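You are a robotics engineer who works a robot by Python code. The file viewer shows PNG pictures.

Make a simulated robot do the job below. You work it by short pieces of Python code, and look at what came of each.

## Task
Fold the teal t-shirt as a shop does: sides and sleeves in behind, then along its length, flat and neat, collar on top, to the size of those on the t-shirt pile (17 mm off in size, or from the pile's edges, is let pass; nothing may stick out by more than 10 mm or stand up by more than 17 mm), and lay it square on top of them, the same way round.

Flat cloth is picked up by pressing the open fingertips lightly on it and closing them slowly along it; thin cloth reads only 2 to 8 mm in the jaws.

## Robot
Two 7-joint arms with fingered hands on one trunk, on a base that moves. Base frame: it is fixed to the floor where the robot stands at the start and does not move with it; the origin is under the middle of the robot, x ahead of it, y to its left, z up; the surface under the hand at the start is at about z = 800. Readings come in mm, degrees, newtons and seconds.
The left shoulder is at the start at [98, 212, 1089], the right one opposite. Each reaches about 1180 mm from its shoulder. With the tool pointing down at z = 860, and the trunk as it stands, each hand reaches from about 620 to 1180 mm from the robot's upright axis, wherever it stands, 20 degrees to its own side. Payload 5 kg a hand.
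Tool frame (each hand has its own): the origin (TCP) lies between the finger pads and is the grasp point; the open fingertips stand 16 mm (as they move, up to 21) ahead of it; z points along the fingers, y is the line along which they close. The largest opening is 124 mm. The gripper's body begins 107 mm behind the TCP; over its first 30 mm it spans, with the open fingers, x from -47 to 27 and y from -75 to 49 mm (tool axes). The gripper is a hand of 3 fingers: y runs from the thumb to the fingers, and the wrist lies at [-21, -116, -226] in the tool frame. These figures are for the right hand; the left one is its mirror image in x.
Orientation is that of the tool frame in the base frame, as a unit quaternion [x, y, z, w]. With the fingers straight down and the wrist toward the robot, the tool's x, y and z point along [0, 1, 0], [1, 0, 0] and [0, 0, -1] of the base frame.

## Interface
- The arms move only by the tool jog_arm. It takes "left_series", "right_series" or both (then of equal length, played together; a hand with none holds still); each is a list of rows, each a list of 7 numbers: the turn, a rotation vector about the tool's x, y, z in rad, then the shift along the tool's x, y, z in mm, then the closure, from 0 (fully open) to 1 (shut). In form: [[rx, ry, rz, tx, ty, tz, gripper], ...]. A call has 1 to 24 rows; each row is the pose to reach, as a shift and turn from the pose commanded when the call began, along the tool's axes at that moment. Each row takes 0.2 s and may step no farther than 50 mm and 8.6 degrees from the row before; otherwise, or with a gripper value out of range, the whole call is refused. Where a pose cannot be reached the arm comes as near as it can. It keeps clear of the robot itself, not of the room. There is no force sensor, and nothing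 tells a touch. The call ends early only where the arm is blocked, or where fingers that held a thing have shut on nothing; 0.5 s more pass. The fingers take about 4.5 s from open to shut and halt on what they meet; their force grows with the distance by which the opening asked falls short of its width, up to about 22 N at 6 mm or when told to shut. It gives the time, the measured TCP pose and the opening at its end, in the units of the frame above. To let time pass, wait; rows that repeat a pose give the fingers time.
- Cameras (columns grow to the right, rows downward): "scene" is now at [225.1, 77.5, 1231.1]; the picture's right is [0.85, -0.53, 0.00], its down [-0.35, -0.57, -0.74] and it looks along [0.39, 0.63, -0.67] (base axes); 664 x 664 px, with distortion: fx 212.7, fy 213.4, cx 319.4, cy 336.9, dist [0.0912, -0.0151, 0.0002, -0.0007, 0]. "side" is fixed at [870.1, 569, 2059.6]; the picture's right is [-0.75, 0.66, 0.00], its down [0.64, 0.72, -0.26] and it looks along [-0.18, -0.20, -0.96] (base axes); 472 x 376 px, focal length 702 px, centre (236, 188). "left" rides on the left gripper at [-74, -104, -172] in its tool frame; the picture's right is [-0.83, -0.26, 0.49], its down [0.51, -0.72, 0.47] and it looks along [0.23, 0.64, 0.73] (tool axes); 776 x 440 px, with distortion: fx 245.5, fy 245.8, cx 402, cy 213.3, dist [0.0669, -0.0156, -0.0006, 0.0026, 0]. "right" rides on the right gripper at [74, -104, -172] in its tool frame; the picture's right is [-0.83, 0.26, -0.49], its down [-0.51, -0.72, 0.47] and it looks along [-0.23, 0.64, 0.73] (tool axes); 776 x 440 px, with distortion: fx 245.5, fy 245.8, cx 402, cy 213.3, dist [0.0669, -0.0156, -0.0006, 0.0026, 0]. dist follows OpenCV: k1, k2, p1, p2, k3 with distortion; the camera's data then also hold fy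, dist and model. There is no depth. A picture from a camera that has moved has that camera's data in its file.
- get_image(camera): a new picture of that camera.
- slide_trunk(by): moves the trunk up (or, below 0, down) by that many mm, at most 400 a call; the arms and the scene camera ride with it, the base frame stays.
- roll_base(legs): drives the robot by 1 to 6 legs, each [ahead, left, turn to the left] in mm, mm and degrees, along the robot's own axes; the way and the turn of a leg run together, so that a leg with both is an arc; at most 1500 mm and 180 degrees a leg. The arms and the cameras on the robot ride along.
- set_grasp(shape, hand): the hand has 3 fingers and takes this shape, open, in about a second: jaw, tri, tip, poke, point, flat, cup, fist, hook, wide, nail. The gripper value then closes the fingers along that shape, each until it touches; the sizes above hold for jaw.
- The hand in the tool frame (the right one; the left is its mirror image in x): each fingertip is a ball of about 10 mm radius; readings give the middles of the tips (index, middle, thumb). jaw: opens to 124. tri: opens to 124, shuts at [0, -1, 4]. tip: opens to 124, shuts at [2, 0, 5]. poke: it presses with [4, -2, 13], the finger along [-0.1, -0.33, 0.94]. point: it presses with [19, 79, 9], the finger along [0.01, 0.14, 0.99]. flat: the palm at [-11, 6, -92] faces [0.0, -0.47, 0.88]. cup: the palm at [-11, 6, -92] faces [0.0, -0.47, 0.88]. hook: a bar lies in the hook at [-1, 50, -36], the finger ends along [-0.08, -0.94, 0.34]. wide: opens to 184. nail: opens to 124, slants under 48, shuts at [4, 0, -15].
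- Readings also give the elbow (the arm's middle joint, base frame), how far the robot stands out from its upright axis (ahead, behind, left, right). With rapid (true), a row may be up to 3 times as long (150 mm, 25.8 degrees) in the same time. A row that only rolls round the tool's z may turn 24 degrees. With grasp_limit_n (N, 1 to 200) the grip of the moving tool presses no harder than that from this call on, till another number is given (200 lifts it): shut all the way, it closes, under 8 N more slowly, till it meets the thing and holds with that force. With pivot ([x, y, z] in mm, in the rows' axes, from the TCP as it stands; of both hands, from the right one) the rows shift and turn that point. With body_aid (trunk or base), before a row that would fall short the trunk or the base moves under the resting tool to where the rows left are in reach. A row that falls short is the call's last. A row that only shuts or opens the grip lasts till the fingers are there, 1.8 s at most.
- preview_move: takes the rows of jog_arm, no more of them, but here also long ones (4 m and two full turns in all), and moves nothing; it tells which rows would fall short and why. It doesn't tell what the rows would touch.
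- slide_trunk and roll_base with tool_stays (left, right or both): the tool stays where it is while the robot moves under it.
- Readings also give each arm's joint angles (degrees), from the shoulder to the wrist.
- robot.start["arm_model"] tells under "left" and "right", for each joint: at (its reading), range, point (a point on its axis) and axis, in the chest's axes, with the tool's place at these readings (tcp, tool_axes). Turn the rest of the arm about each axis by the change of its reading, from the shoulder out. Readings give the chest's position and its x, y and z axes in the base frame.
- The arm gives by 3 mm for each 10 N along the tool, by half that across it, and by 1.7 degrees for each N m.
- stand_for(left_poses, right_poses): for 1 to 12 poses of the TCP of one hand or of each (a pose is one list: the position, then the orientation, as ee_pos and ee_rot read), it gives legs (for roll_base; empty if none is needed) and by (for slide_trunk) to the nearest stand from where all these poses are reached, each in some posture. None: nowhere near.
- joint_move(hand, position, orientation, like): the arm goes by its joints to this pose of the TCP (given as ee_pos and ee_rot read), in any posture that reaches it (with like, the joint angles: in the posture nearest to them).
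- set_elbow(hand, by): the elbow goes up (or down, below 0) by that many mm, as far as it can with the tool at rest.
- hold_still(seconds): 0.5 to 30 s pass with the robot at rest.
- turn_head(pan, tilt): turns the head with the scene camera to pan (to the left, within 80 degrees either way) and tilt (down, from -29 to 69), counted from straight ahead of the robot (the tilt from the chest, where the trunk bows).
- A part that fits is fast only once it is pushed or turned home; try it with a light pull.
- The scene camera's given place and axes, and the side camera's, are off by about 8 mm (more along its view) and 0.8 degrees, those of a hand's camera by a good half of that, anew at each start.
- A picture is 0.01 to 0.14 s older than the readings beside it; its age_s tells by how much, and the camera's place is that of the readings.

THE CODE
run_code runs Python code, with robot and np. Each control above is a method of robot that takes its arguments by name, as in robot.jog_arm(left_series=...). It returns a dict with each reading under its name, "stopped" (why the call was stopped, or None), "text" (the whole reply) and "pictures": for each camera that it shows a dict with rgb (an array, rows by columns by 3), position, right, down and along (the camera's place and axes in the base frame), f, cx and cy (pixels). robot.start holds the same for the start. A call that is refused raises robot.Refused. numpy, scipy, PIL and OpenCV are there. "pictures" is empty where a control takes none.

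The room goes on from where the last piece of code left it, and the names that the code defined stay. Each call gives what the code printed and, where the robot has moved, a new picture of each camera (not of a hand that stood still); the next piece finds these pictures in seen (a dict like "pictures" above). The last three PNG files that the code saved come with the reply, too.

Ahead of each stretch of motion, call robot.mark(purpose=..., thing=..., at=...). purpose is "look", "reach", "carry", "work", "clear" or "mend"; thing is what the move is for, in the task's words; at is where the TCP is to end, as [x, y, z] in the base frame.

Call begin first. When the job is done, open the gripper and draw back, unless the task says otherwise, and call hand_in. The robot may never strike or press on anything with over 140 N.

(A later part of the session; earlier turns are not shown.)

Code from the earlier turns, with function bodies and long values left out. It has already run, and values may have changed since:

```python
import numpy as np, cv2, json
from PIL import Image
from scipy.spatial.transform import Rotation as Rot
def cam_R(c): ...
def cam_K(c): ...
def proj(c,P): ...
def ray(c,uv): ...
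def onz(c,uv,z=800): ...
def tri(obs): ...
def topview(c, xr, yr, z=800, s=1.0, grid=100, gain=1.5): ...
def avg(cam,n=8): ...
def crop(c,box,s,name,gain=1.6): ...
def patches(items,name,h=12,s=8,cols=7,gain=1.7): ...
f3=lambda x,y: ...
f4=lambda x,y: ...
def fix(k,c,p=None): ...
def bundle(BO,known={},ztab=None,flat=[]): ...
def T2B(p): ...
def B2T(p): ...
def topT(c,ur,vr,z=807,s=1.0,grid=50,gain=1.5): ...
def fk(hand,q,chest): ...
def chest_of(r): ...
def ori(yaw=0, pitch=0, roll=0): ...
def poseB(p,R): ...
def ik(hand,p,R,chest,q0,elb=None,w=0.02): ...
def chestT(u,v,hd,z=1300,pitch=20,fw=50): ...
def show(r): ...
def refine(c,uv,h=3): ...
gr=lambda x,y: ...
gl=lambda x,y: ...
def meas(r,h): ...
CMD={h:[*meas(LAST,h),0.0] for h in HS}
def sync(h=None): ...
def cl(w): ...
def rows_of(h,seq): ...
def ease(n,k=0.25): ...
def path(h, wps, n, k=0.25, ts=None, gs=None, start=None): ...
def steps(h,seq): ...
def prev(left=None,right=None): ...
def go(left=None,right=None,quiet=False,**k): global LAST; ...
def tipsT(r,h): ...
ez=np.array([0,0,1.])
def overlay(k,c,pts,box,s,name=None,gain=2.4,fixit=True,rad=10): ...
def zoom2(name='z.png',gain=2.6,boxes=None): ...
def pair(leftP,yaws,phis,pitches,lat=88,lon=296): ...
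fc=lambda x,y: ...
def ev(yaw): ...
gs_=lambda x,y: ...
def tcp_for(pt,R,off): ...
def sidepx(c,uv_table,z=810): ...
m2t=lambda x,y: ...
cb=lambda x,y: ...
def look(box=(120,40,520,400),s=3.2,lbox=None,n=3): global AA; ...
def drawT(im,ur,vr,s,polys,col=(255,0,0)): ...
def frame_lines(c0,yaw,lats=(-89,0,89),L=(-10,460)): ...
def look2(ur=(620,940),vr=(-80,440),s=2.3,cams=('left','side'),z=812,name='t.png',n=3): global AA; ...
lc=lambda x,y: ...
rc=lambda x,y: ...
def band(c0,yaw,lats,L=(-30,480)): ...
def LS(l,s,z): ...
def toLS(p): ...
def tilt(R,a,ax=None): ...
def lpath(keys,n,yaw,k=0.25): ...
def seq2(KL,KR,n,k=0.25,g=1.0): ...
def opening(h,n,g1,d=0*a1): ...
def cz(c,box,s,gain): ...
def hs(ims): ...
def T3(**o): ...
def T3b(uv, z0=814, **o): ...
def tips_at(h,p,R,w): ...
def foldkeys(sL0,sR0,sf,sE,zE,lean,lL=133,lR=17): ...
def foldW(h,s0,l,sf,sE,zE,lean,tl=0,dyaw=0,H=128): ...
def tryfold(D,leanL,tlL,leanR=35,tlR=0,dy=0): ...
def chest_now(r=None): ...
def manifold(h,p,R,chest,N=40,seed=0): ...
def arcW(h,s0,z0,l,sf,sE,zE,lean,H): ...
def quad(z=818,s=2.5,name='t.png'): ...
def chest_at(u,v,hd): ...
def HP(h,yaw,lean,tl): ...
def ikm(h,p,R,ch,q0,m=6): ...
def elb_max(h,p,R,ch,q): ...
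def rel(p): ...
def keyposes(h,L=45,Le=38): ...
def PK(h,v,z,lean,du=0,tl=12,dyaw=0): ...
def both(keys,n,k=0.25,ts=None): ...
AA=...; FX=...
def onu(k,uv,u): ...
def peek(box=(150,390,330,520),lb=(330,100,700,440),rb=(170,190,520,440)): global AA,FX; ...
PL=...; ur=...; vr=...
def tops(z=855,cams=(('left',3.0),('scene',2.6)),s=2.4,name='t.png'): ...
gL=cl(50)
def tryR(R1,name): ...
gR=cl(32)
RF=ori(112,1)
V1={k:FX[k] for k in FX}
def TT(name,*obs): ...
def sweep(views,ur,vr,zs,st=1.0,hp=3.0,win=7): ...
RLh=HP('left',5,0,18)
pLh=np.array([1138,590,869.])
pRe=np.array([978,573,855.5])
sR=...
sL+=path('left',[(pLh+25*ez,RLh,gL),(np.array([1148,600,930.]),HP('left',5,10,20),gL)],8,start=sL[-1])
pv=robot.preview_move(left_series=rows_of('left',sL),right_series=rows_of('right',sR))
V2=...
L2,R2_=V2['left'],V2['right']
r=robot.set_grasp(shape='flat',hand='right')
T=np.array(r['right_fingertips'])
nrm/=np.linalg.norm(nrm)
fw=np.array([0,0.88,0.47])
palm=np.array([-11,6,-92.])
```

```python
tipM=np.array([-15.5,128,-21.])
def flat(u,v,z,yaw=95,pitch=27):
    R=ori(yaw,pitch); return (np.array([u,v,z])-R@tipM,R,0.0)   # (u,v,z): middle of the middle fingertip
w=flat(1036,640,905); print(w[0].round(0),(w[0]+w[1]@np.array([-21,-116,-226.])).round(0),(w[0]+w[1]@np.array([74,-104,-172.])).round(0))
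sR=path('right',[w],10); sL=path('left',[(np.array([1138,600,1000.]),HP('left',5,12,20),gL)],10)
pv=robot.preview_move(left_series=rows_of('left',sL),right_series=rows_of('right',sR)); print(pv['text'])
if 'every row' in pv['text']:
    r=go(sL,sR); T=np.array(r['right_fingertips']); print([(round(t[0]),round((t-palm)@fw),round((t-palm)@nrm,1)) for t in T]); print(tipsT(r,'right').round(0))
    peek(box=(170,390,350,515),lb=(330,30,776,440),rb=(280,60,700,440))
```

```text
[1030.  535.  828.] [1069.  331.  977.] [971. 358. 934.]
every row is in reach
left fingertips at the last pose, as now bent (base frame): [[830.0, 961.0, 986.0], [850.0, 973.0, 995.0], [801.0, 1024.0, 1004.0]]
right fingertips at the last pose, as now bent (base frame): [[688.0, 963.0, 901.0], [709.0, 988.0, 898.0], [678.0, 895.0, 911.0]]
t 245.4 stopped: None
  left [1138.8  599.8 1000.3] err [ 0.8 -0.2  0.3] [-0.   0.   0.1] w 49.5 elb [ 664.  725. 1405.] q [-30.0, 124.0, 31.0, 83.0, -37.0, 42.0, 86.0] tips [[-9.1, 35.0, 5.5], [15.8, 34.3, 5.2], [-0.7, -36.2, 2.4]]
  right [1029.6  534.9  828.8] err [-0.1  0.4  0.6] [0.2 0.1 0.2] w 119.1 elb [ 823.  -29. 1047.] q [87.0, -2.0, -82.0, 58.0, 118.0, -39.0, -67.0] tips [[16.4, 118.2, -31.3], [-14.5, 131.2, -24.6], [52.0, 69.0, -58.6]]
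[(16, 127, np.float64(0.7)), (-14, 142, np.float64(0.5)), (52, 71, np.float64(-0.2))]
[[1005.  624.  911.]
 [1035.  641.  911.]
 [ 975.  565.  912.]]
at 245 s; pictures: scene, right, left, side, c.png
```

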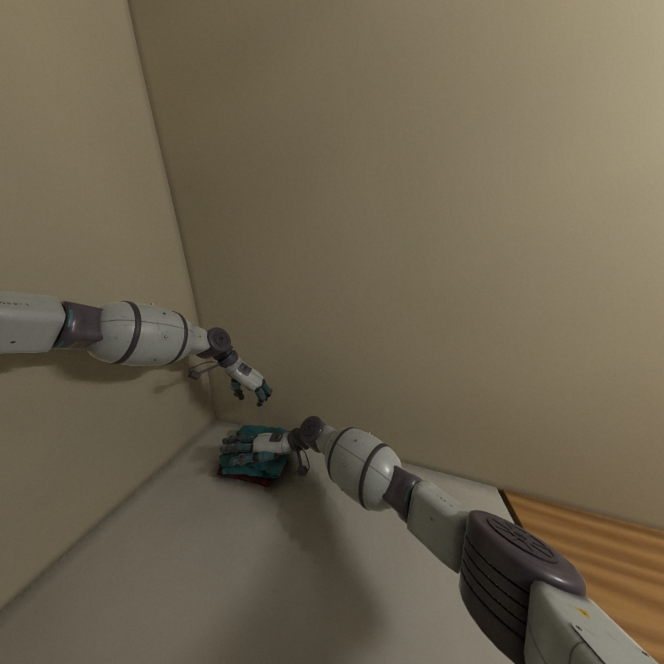

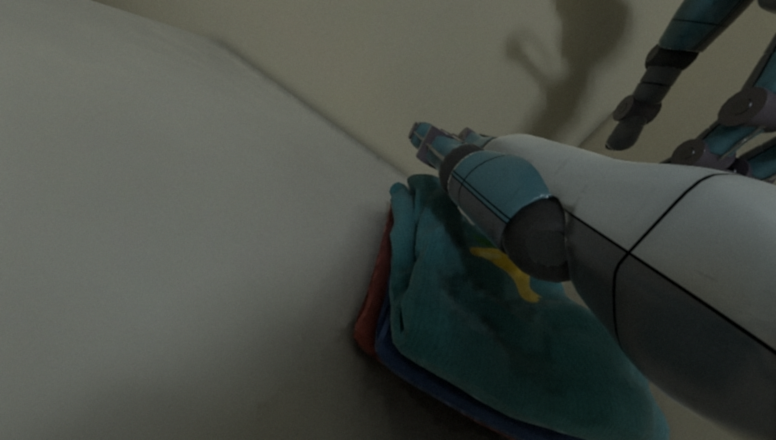

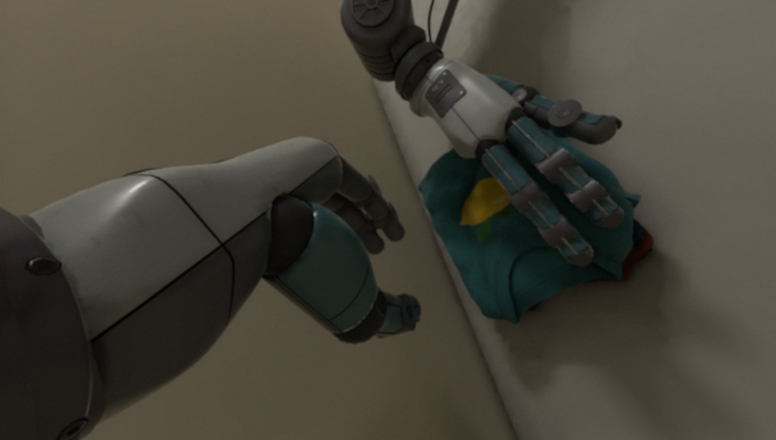

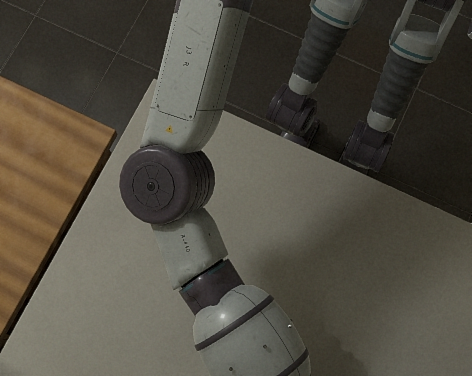

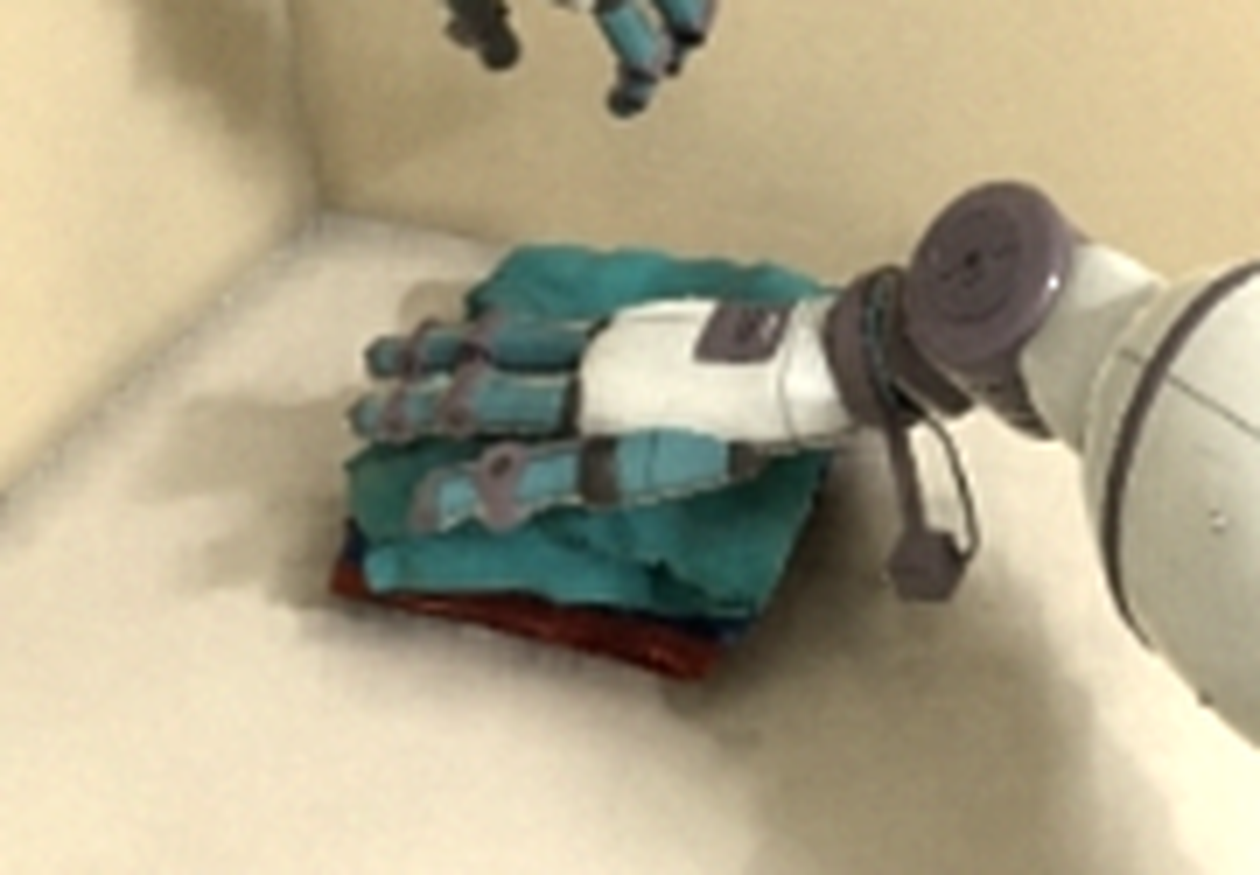

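```python
tipM=np.array([-14.5,131.2,-24.6])
sR=path('right',[flat(1037,637,863,pitch=25)],6); sR+=[sR[-1]]
r=go(right=sR); print(tipsT(r,'right').round(0))
peek(box=(170,390,350,515),lb=(330,30,776,440),rb=(280,60,700,440))
Image.fromarray(hs([cz(AA['left'],(400,60,700,340),2.8,3.2),cz(AA['right'],(330,100,700,400),2.4,3.4)])).save('d.png')
```

```text
t 246.9 stopped: None
  right [1032.1  527.6  785.8] err [ 0.1 -0.1  0.5] [ 0.1 -0.2  0.2] w 119.1 elb [ 812.  -18. 1030.] q [85.0, -4.0, -82.0, 54.0, 117.0, -40.0, -70.0] tips [[16.2, 119.6, -31.1], [-14.5, 131.2, -24.6], [52.0, 69.0, -58.6]]
[[1007.  621.  865.]
 [1036.  637.  864.]
 [ 977.  560.  868.]]
at 247 s; pictures: scene, right, side, c.png, d.png
```

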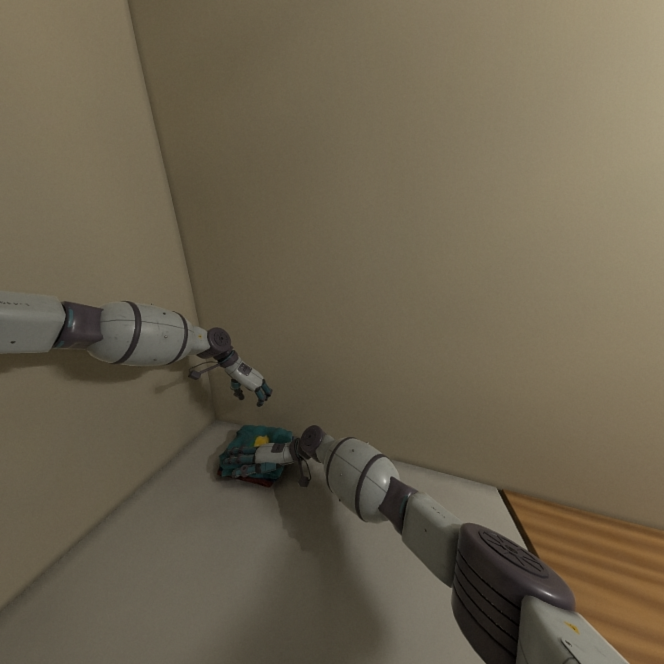

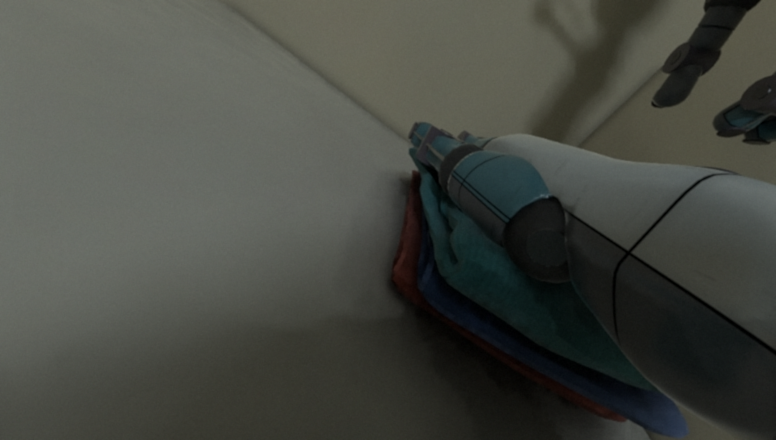

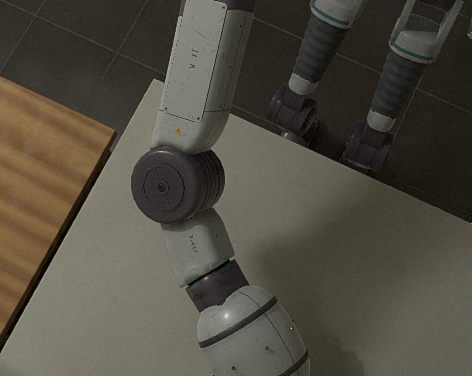

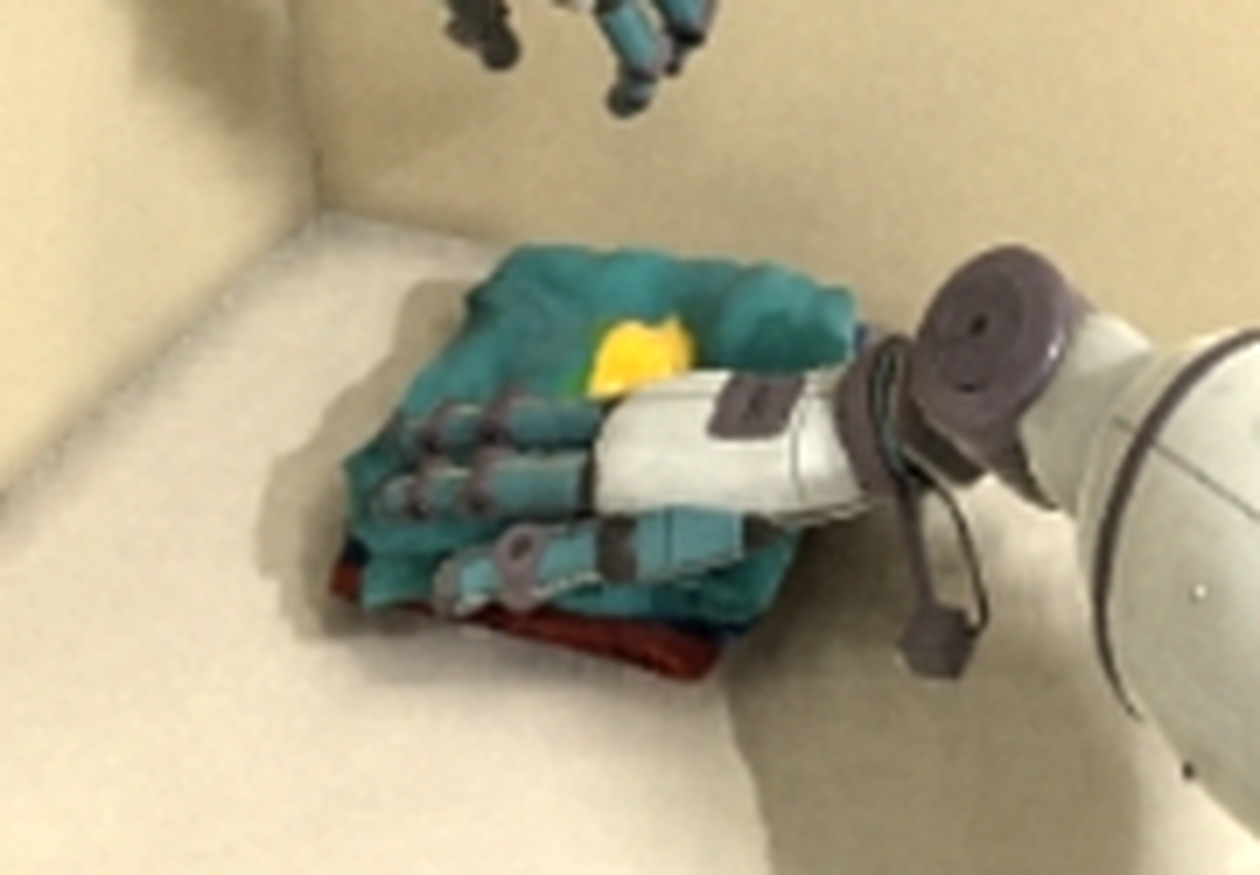

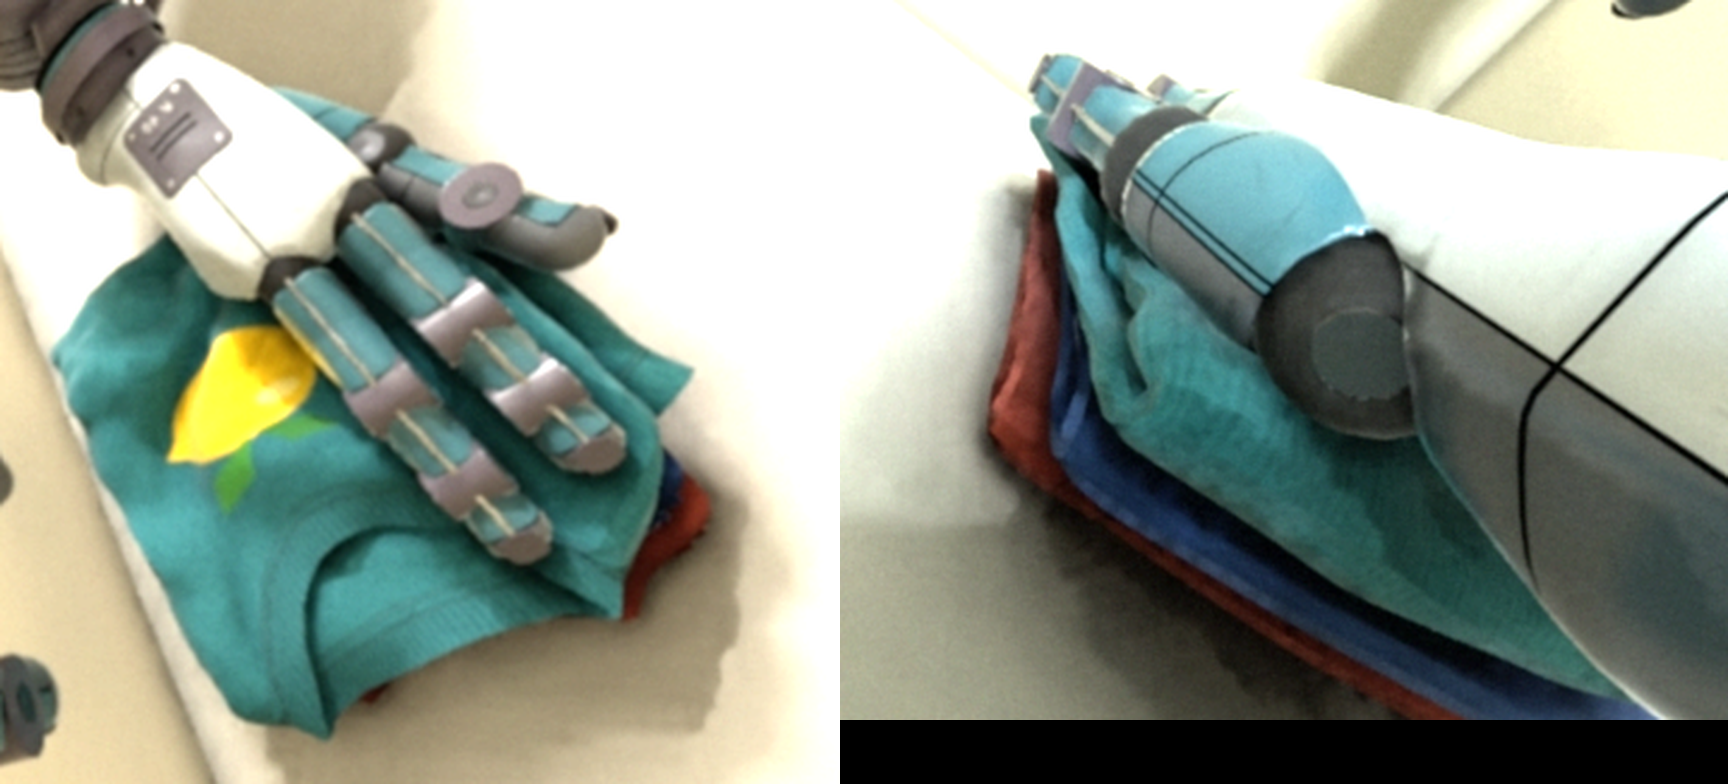

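```python
sR=path('right',[flat(1037,637,857,pitch=26)],3); sR+=[sR[-1]]
r=go(right=sR); print(tipsT(r,'right').round(0))
sR=path('right',[flat(1042,636,885,pitch=26),flat(1080,632,897,92,26),flat(1116,628,886,88,26),flat(1118,628,860,88,26)],13); sR+=[sR[-1]]
pv=robot.preview_move(right_series=rows_of('right',sR)); print(pv['text'].split('\n')[0]); w=sR[-1]; print('wrist',(w[0]+w[1]@np.array([-21,-116,-226.])).round(0))
if 'every row' in pv['text']:
    robot.mark(purpose='work',thing='teal t-shirt',at=[float(x) for x in T2B(w[0])])
    r=go(right=sR); print(tipsT(r,'right').round(0))
    peek(box=(170,390,350,515))
    Image.fromarray(hs([cz(AA['left'],(400,60,700,340),2.8,3.2),cz(AA['right'],(300,100,670,400),2.4,3.4)])).save('d.png')
```

```text
t 248.5 stopped: None
  right [1031.8  528.8  778. ] err [-0.1 -0.2  0.6] [ 0.2 -0.1  0.3] w 0.0 elb [ 809.  -15. 1025.] q [84.0, -4.0, -81.0, 53.0, 119.0, -40.0, -73.0] tips [[16.2, 119.4, -29.7], [-14.5, 131.2, -24.6], [51.0, 69.7, -58.1]]
[[1007.  621.  857.]
 [1036.  637.  858.]
 [ 977.  561.  861.]]
every row is in reach
wrist [1114.  317.  933.]
t 252.6 stopped: None
  right [1099.6  521.6  781.3] err [-0.2  0.1  0.9] [0.3 0.2 0.2] w 119.1 elb [ 814.   12. 1044.] q [86.0, -7.0, -80.0, 42.0, 123.0, -39.0, -76.0] tips [[16.5, 118.2, -31.1], [-14.5, 131.2, -24.6], [51.7, 68.9, -57.8]]
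[[1086.  614.  862.]
 [1118.  628.  861.]
 [1049.  559.  864.]]
at 255 s; pictures: scene, right, side, b.png, c.png, d.png
```

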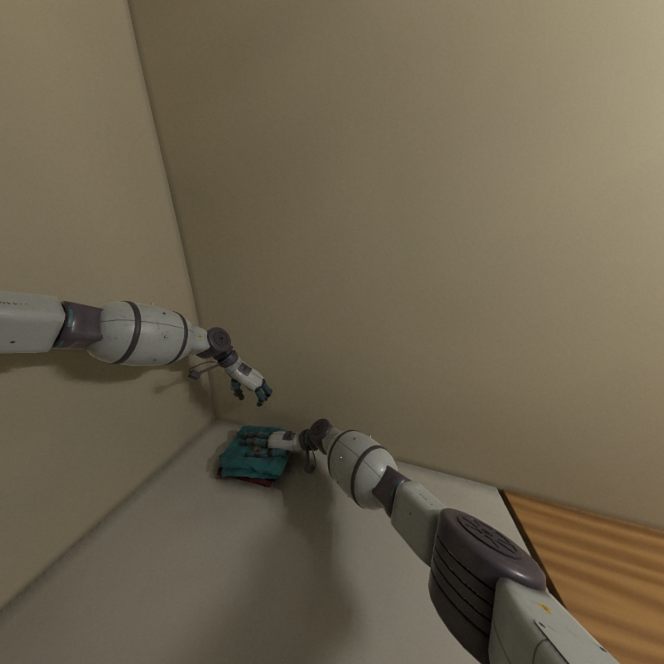

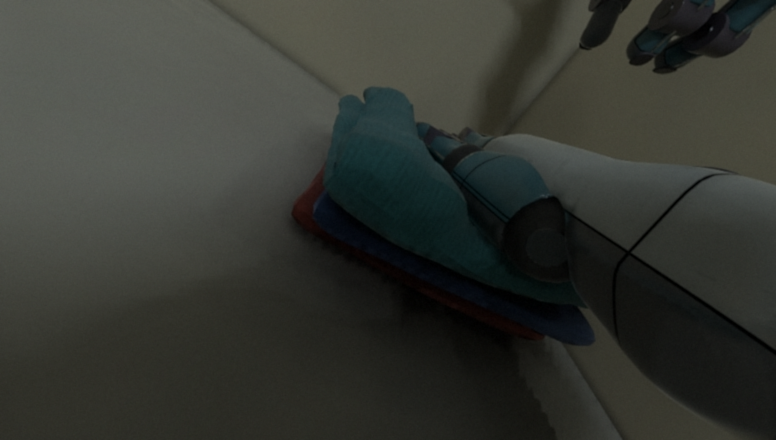

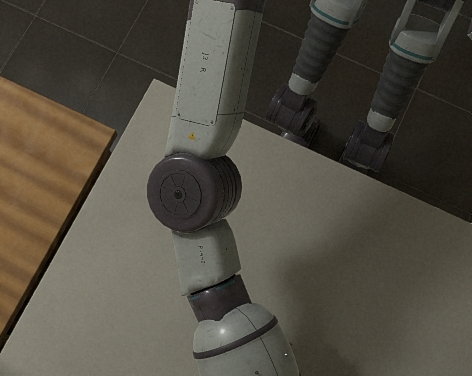

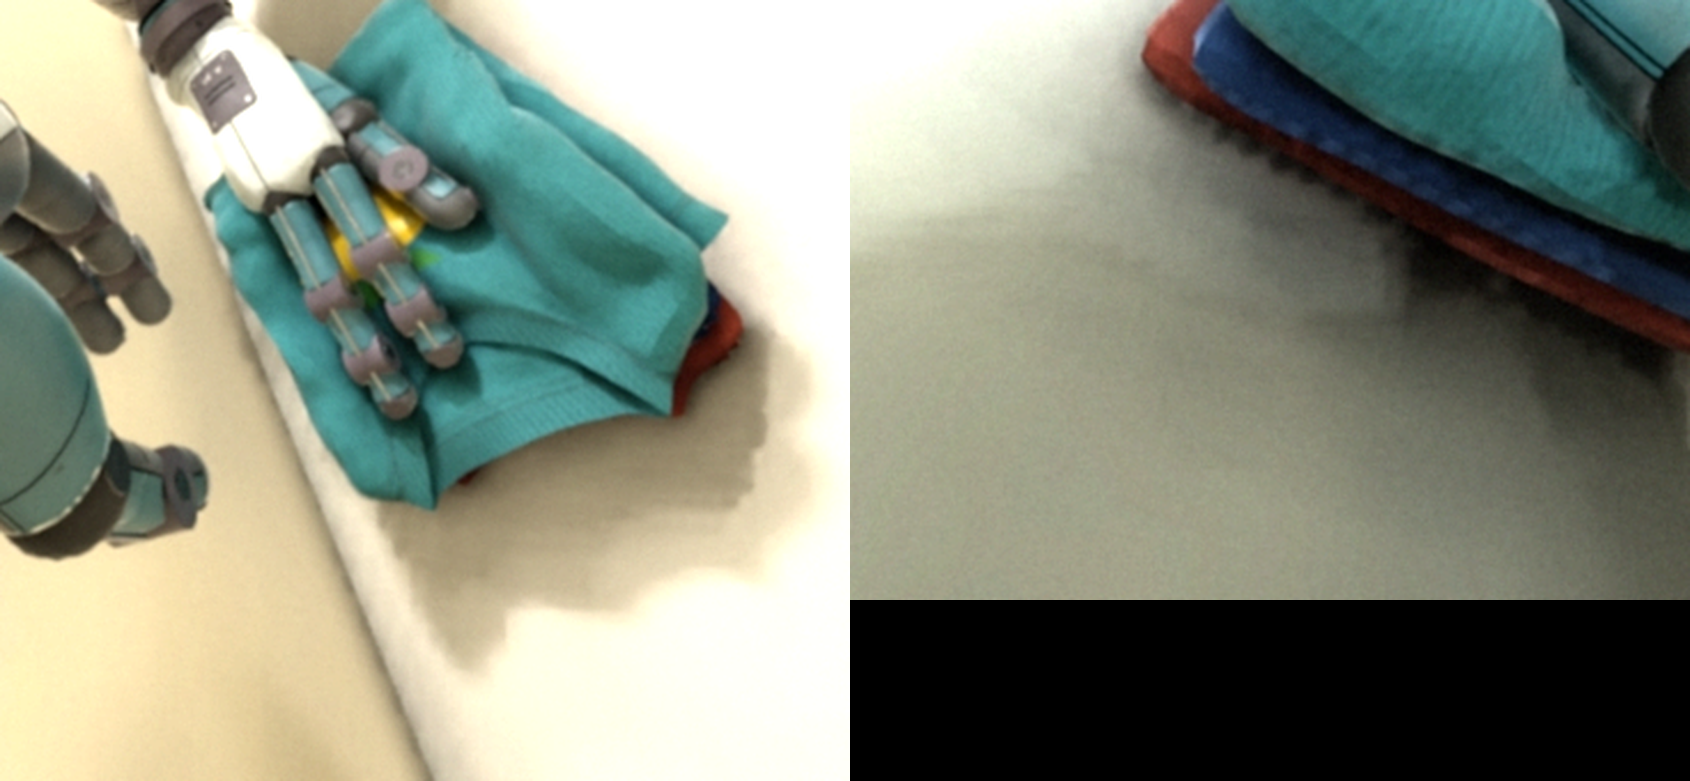

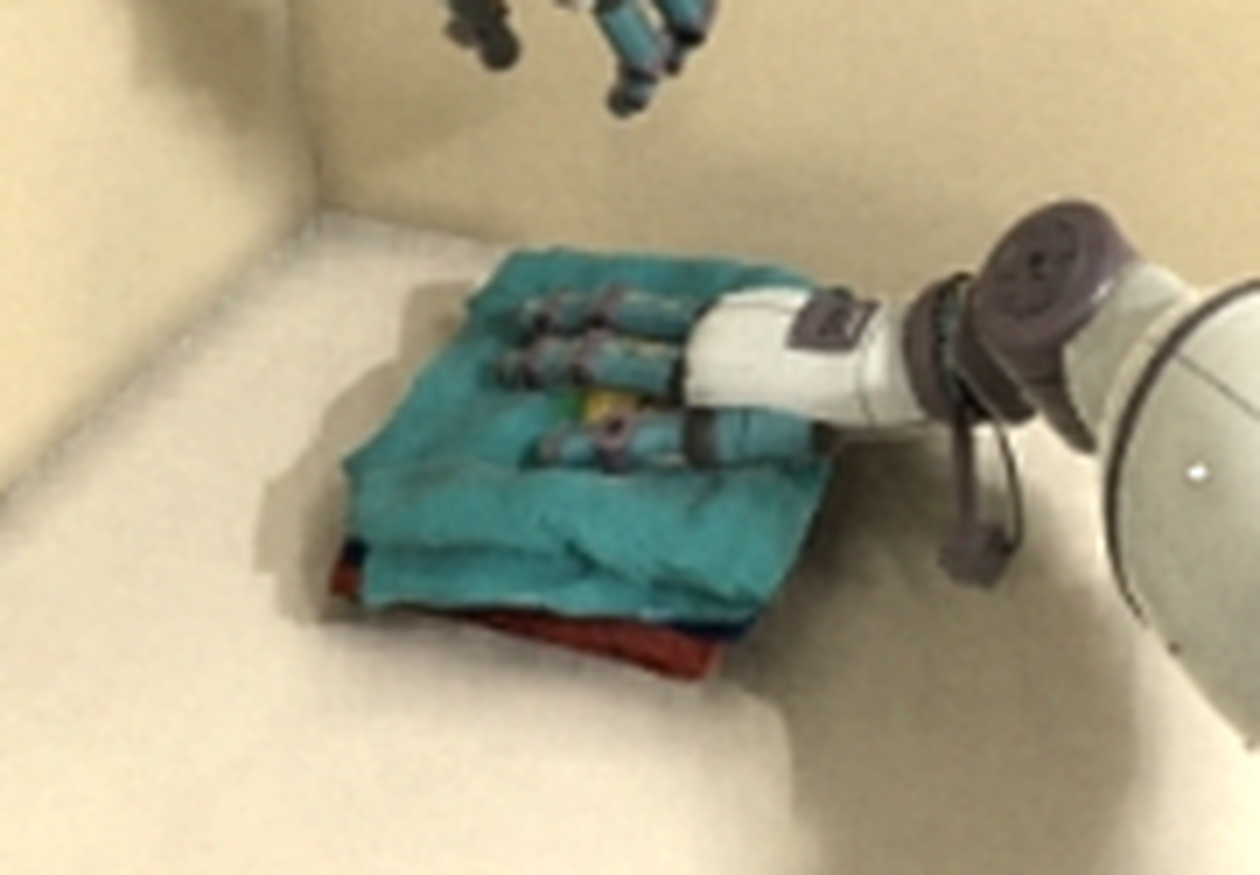

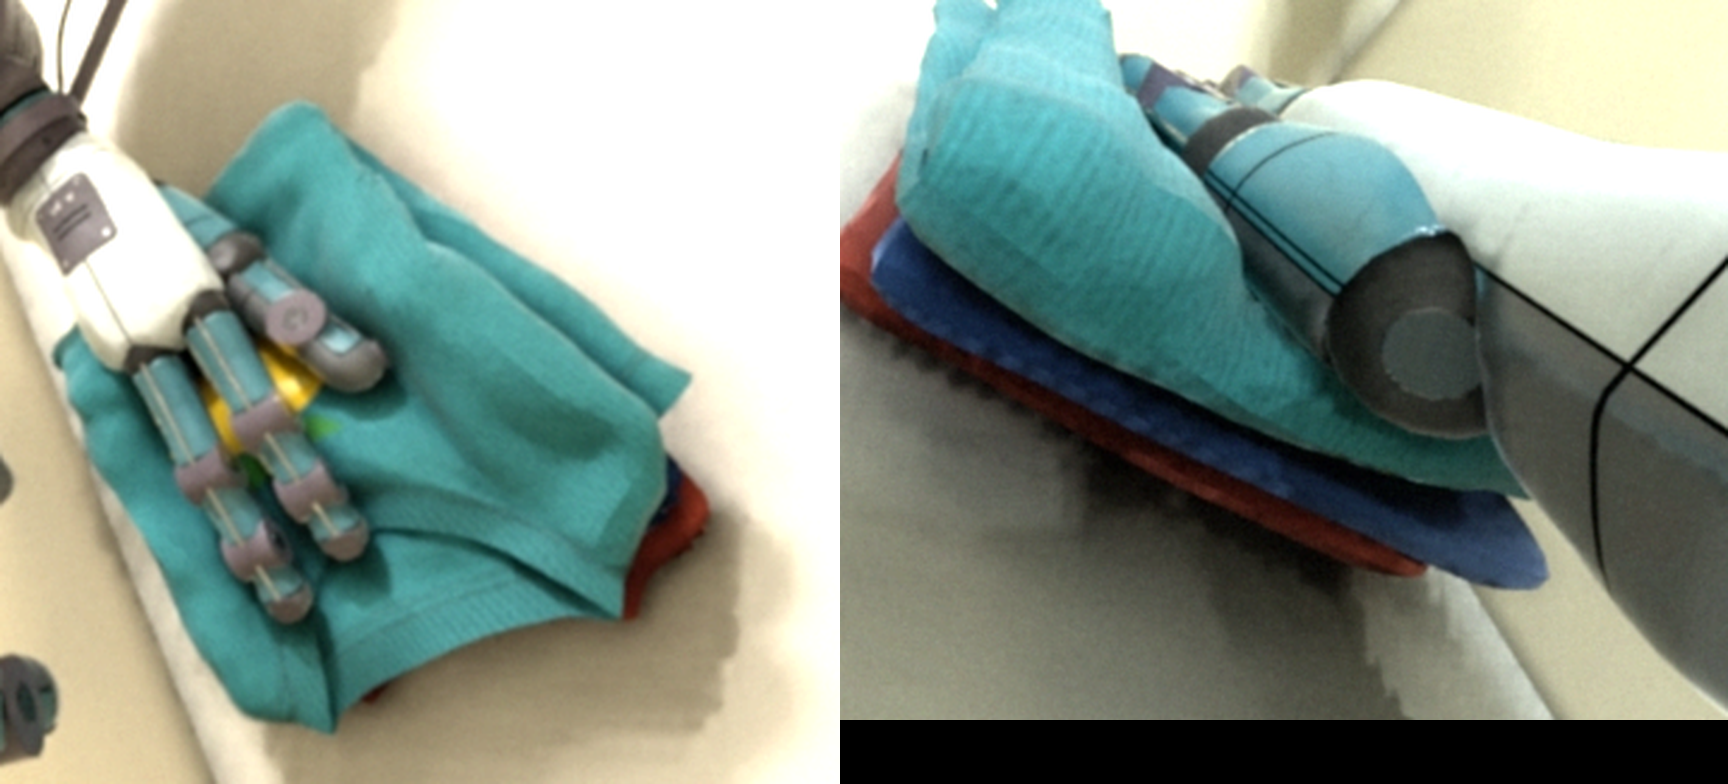

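```python
V3=dict(FX)
def about(w,piv,ang,dz=0,d=(0,0)):
    Rz=Rot.from_euler('z',ang,degrees=True).as_matrix(); piv=np.r_[piv,0]
    return (piv+Rz@(w[0]-piv)+np.r_[d,dz],Rz@w[1],w[2])
w0=flat(1118,628,856,88,26)
sR=path('right',[w0],2)+path('right',[about(w0,(1095,455),-5.5)],7,start=w0)
pv=robot.preview_move(right_series=rows_of('right',sR)); print(pv['text'].split('\n')[0])
if 'every row' in pv['text']:
    r=go(right=sR); print(tipsT(r,'right').round(0))
    peek(box=(170,390,350,515))
    Image.fromarray(np.hstack([drawT(topT(c,ur,vr,855,2.5,50,3.2),ur,vr,2.5,PL) for c in (V3['left'],FX['left'])])).save('t.png')
    Image.fromarray(hs([cz(AA['left'],(400,60,700,340),2.8,3.2),cz(AA['right'],(270,60,670,400),2.3,3.4)])).save('d.png')
```

```text
every row is in reach
t 257.5 stopped: None
  right [1105.6  520.3  776.6] err [-0.5 -0.3  0.2] [0.2 0.1 0.2] w 0.0 elb [ 815.   -3. 1040.] q [86.0, -6.0, -83.0, 47.0, 121.0, -32.0, -69.0] tips [[16.3, 118.9, -30.0], [-14.5, 131.2, -24.6], [51.9, 69.4, -58.0]]
[[1102.  615.  856.]
 [1134.  625.  856.]
 [1059.  563.  859.]]
at 258 s; pictures: scene, right, side, c.png, t.png, d.png
```

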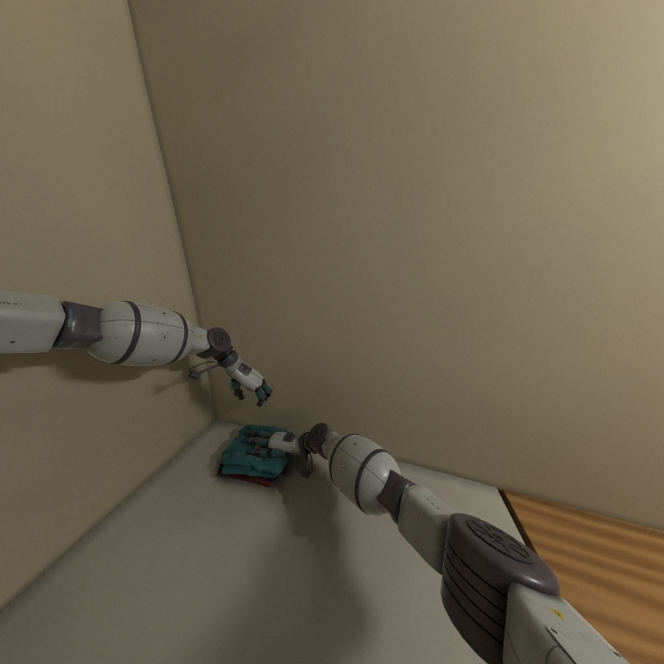

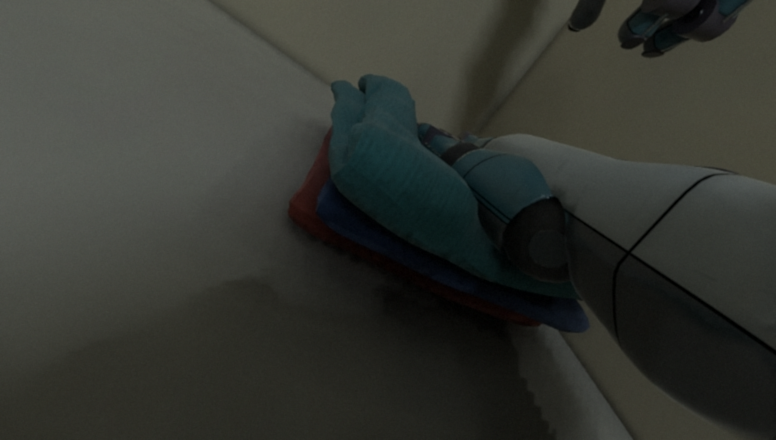

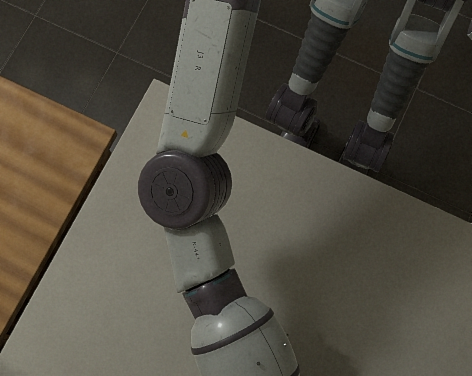

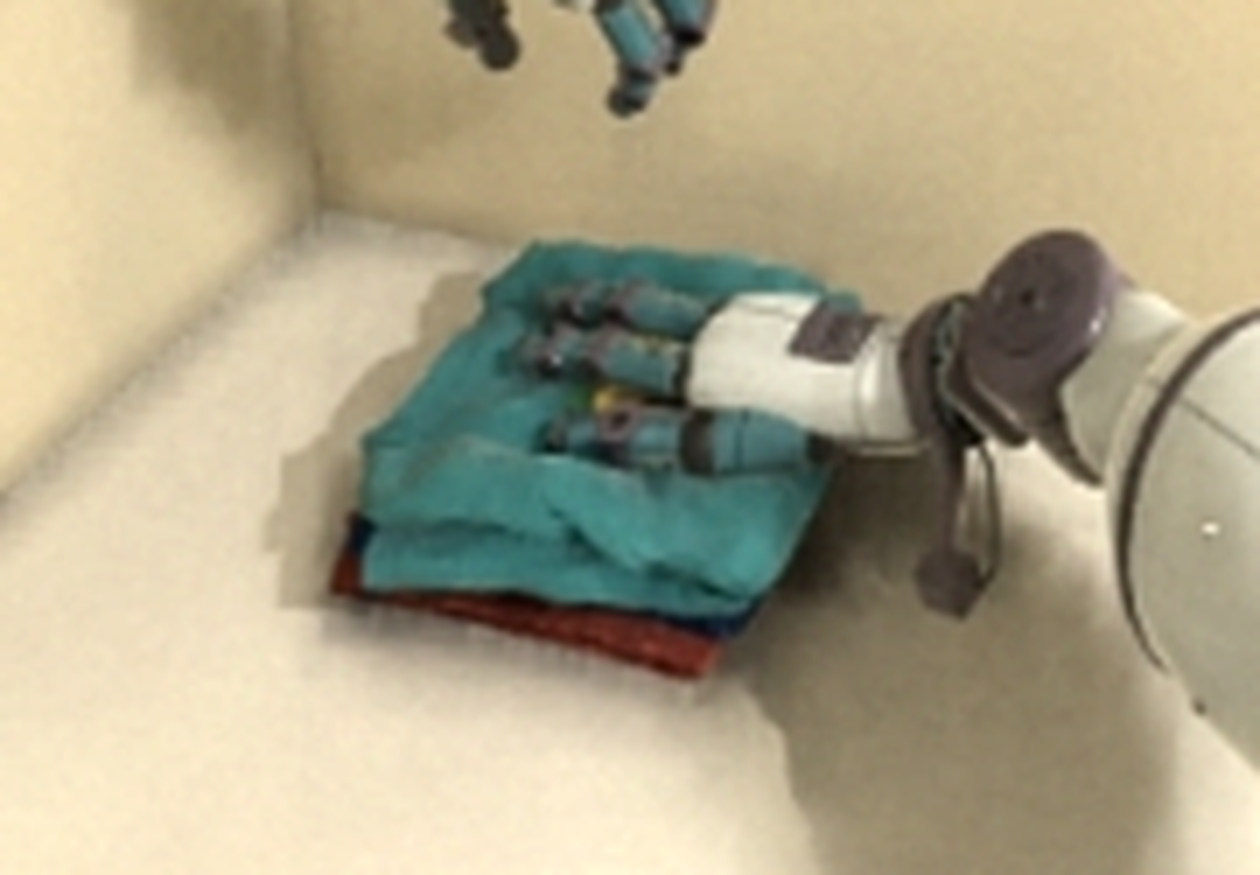

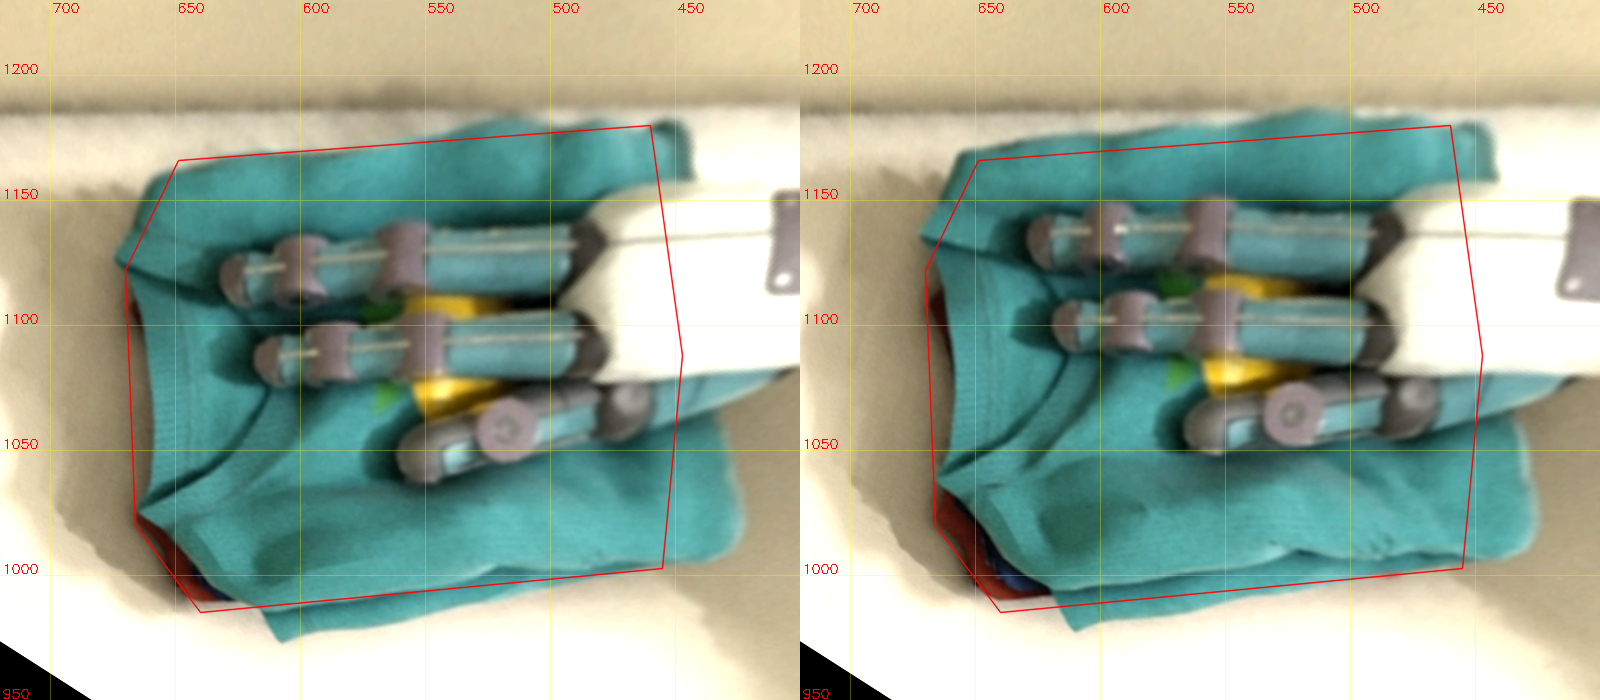

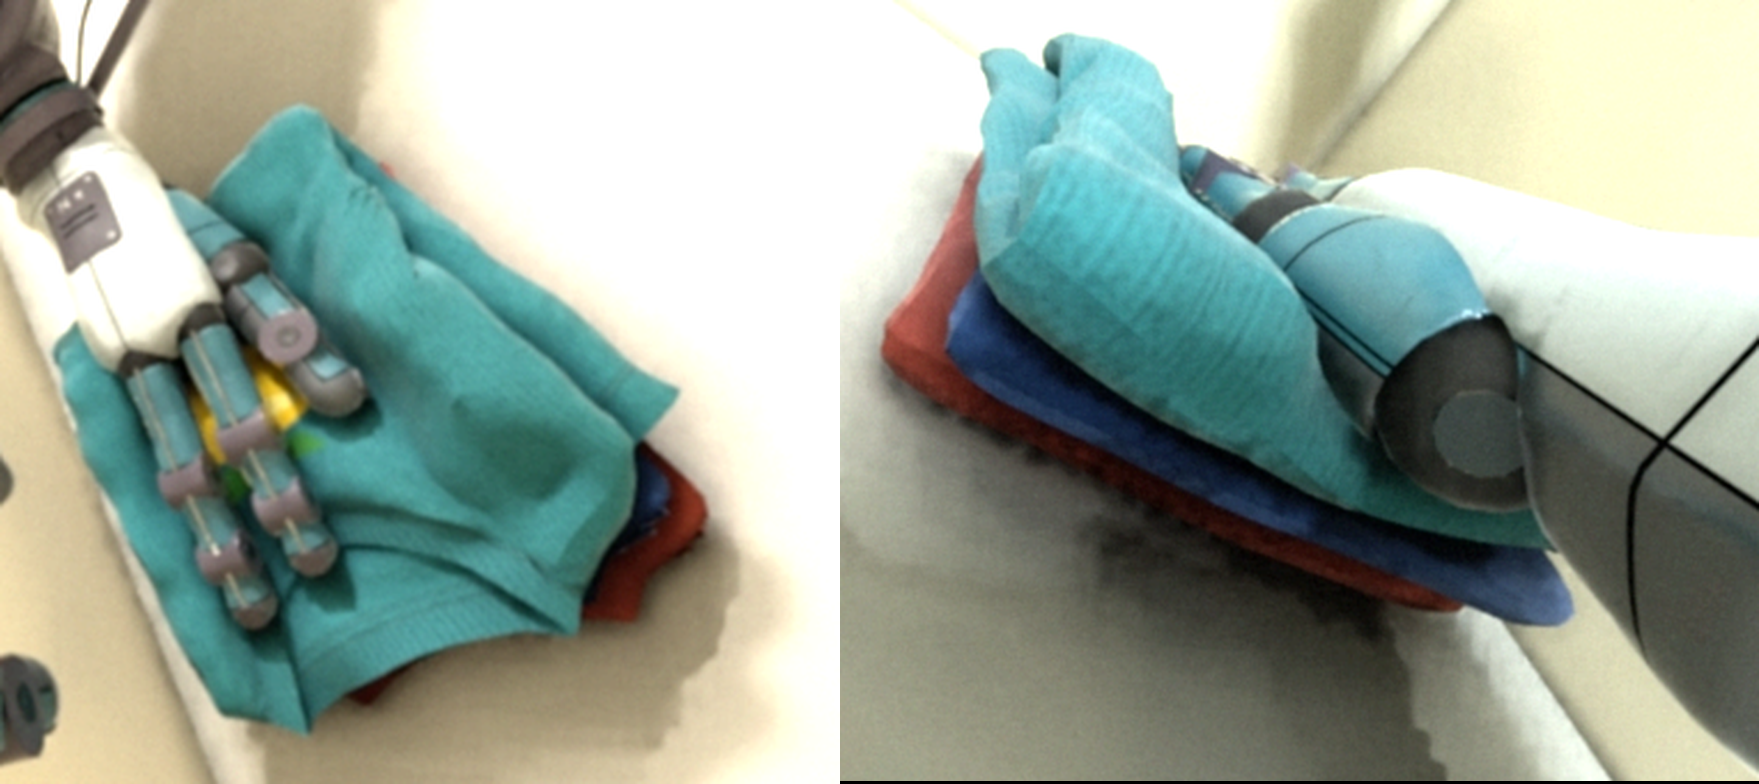

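```python
wc=tuple(CMD['right'])
W=[(wc[0]+26*ez,wc[1],0.0),flat(1060,624,902,83,26),flat(975,624,895,83,26),flat(953,624,870,83,26),flat(956,624,851.5,83,26)]
sR=path('right',W,16)
s2=path('right',[flat(1000,622,851.5,81,26)],8,start=sR[-1])
pv=robot.preview_move(right_series=rows_of('right',sR+s2)); print(steps('right',sR+s2),pv['text'].split('\n')[0])
if 'every row' in pv['text']:
    robot.mark(purpose='work',thing='teal t-shirt',at=[float(x) for x in T2B(s2[-1][0])])
    r=go(right=sR+s2); print(tipsT(r,'right').round(0))
    peek(box=(170,390,350,515))
    Image.fromarray(np.hstack([drawT(topT(FX['left'],ur,vr,z,2.5,50,3.2),ur,vr,2.5,PL) for z in (855,)])).save('t.png')
    Image.fromarray(hs([cz(AA['left'],(400,60,700,340),2.8,3.2),cz(AA['right'],(350,100,750,440),2.3,3.4)])).save('d.png')
```

```text
(np.float64(23.4), np.float64(0.3)) every row is in reach
t 263.5 stopped: None
  right [969.2 519.  772.3] err [0.2 0.5 0.4] [-0.2 -0.  -0.2] w 0.0 elb [ 857.  -67. 1125.] q [100.0, 2.0, -114.0, 77.0, 109.0, -1.0, -30.0] tips [[16.3, 118.9, -30.0], [-14.5, 131.2, -24.6], [51.1, 69.1, -57.8]]
[[ 968.  614.  851.]
 [1001.  623.  852.]
 [ 925.  564.  854.]]
at 264 s; pictures: scene, right, side, c.png, t.png, d.png
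```

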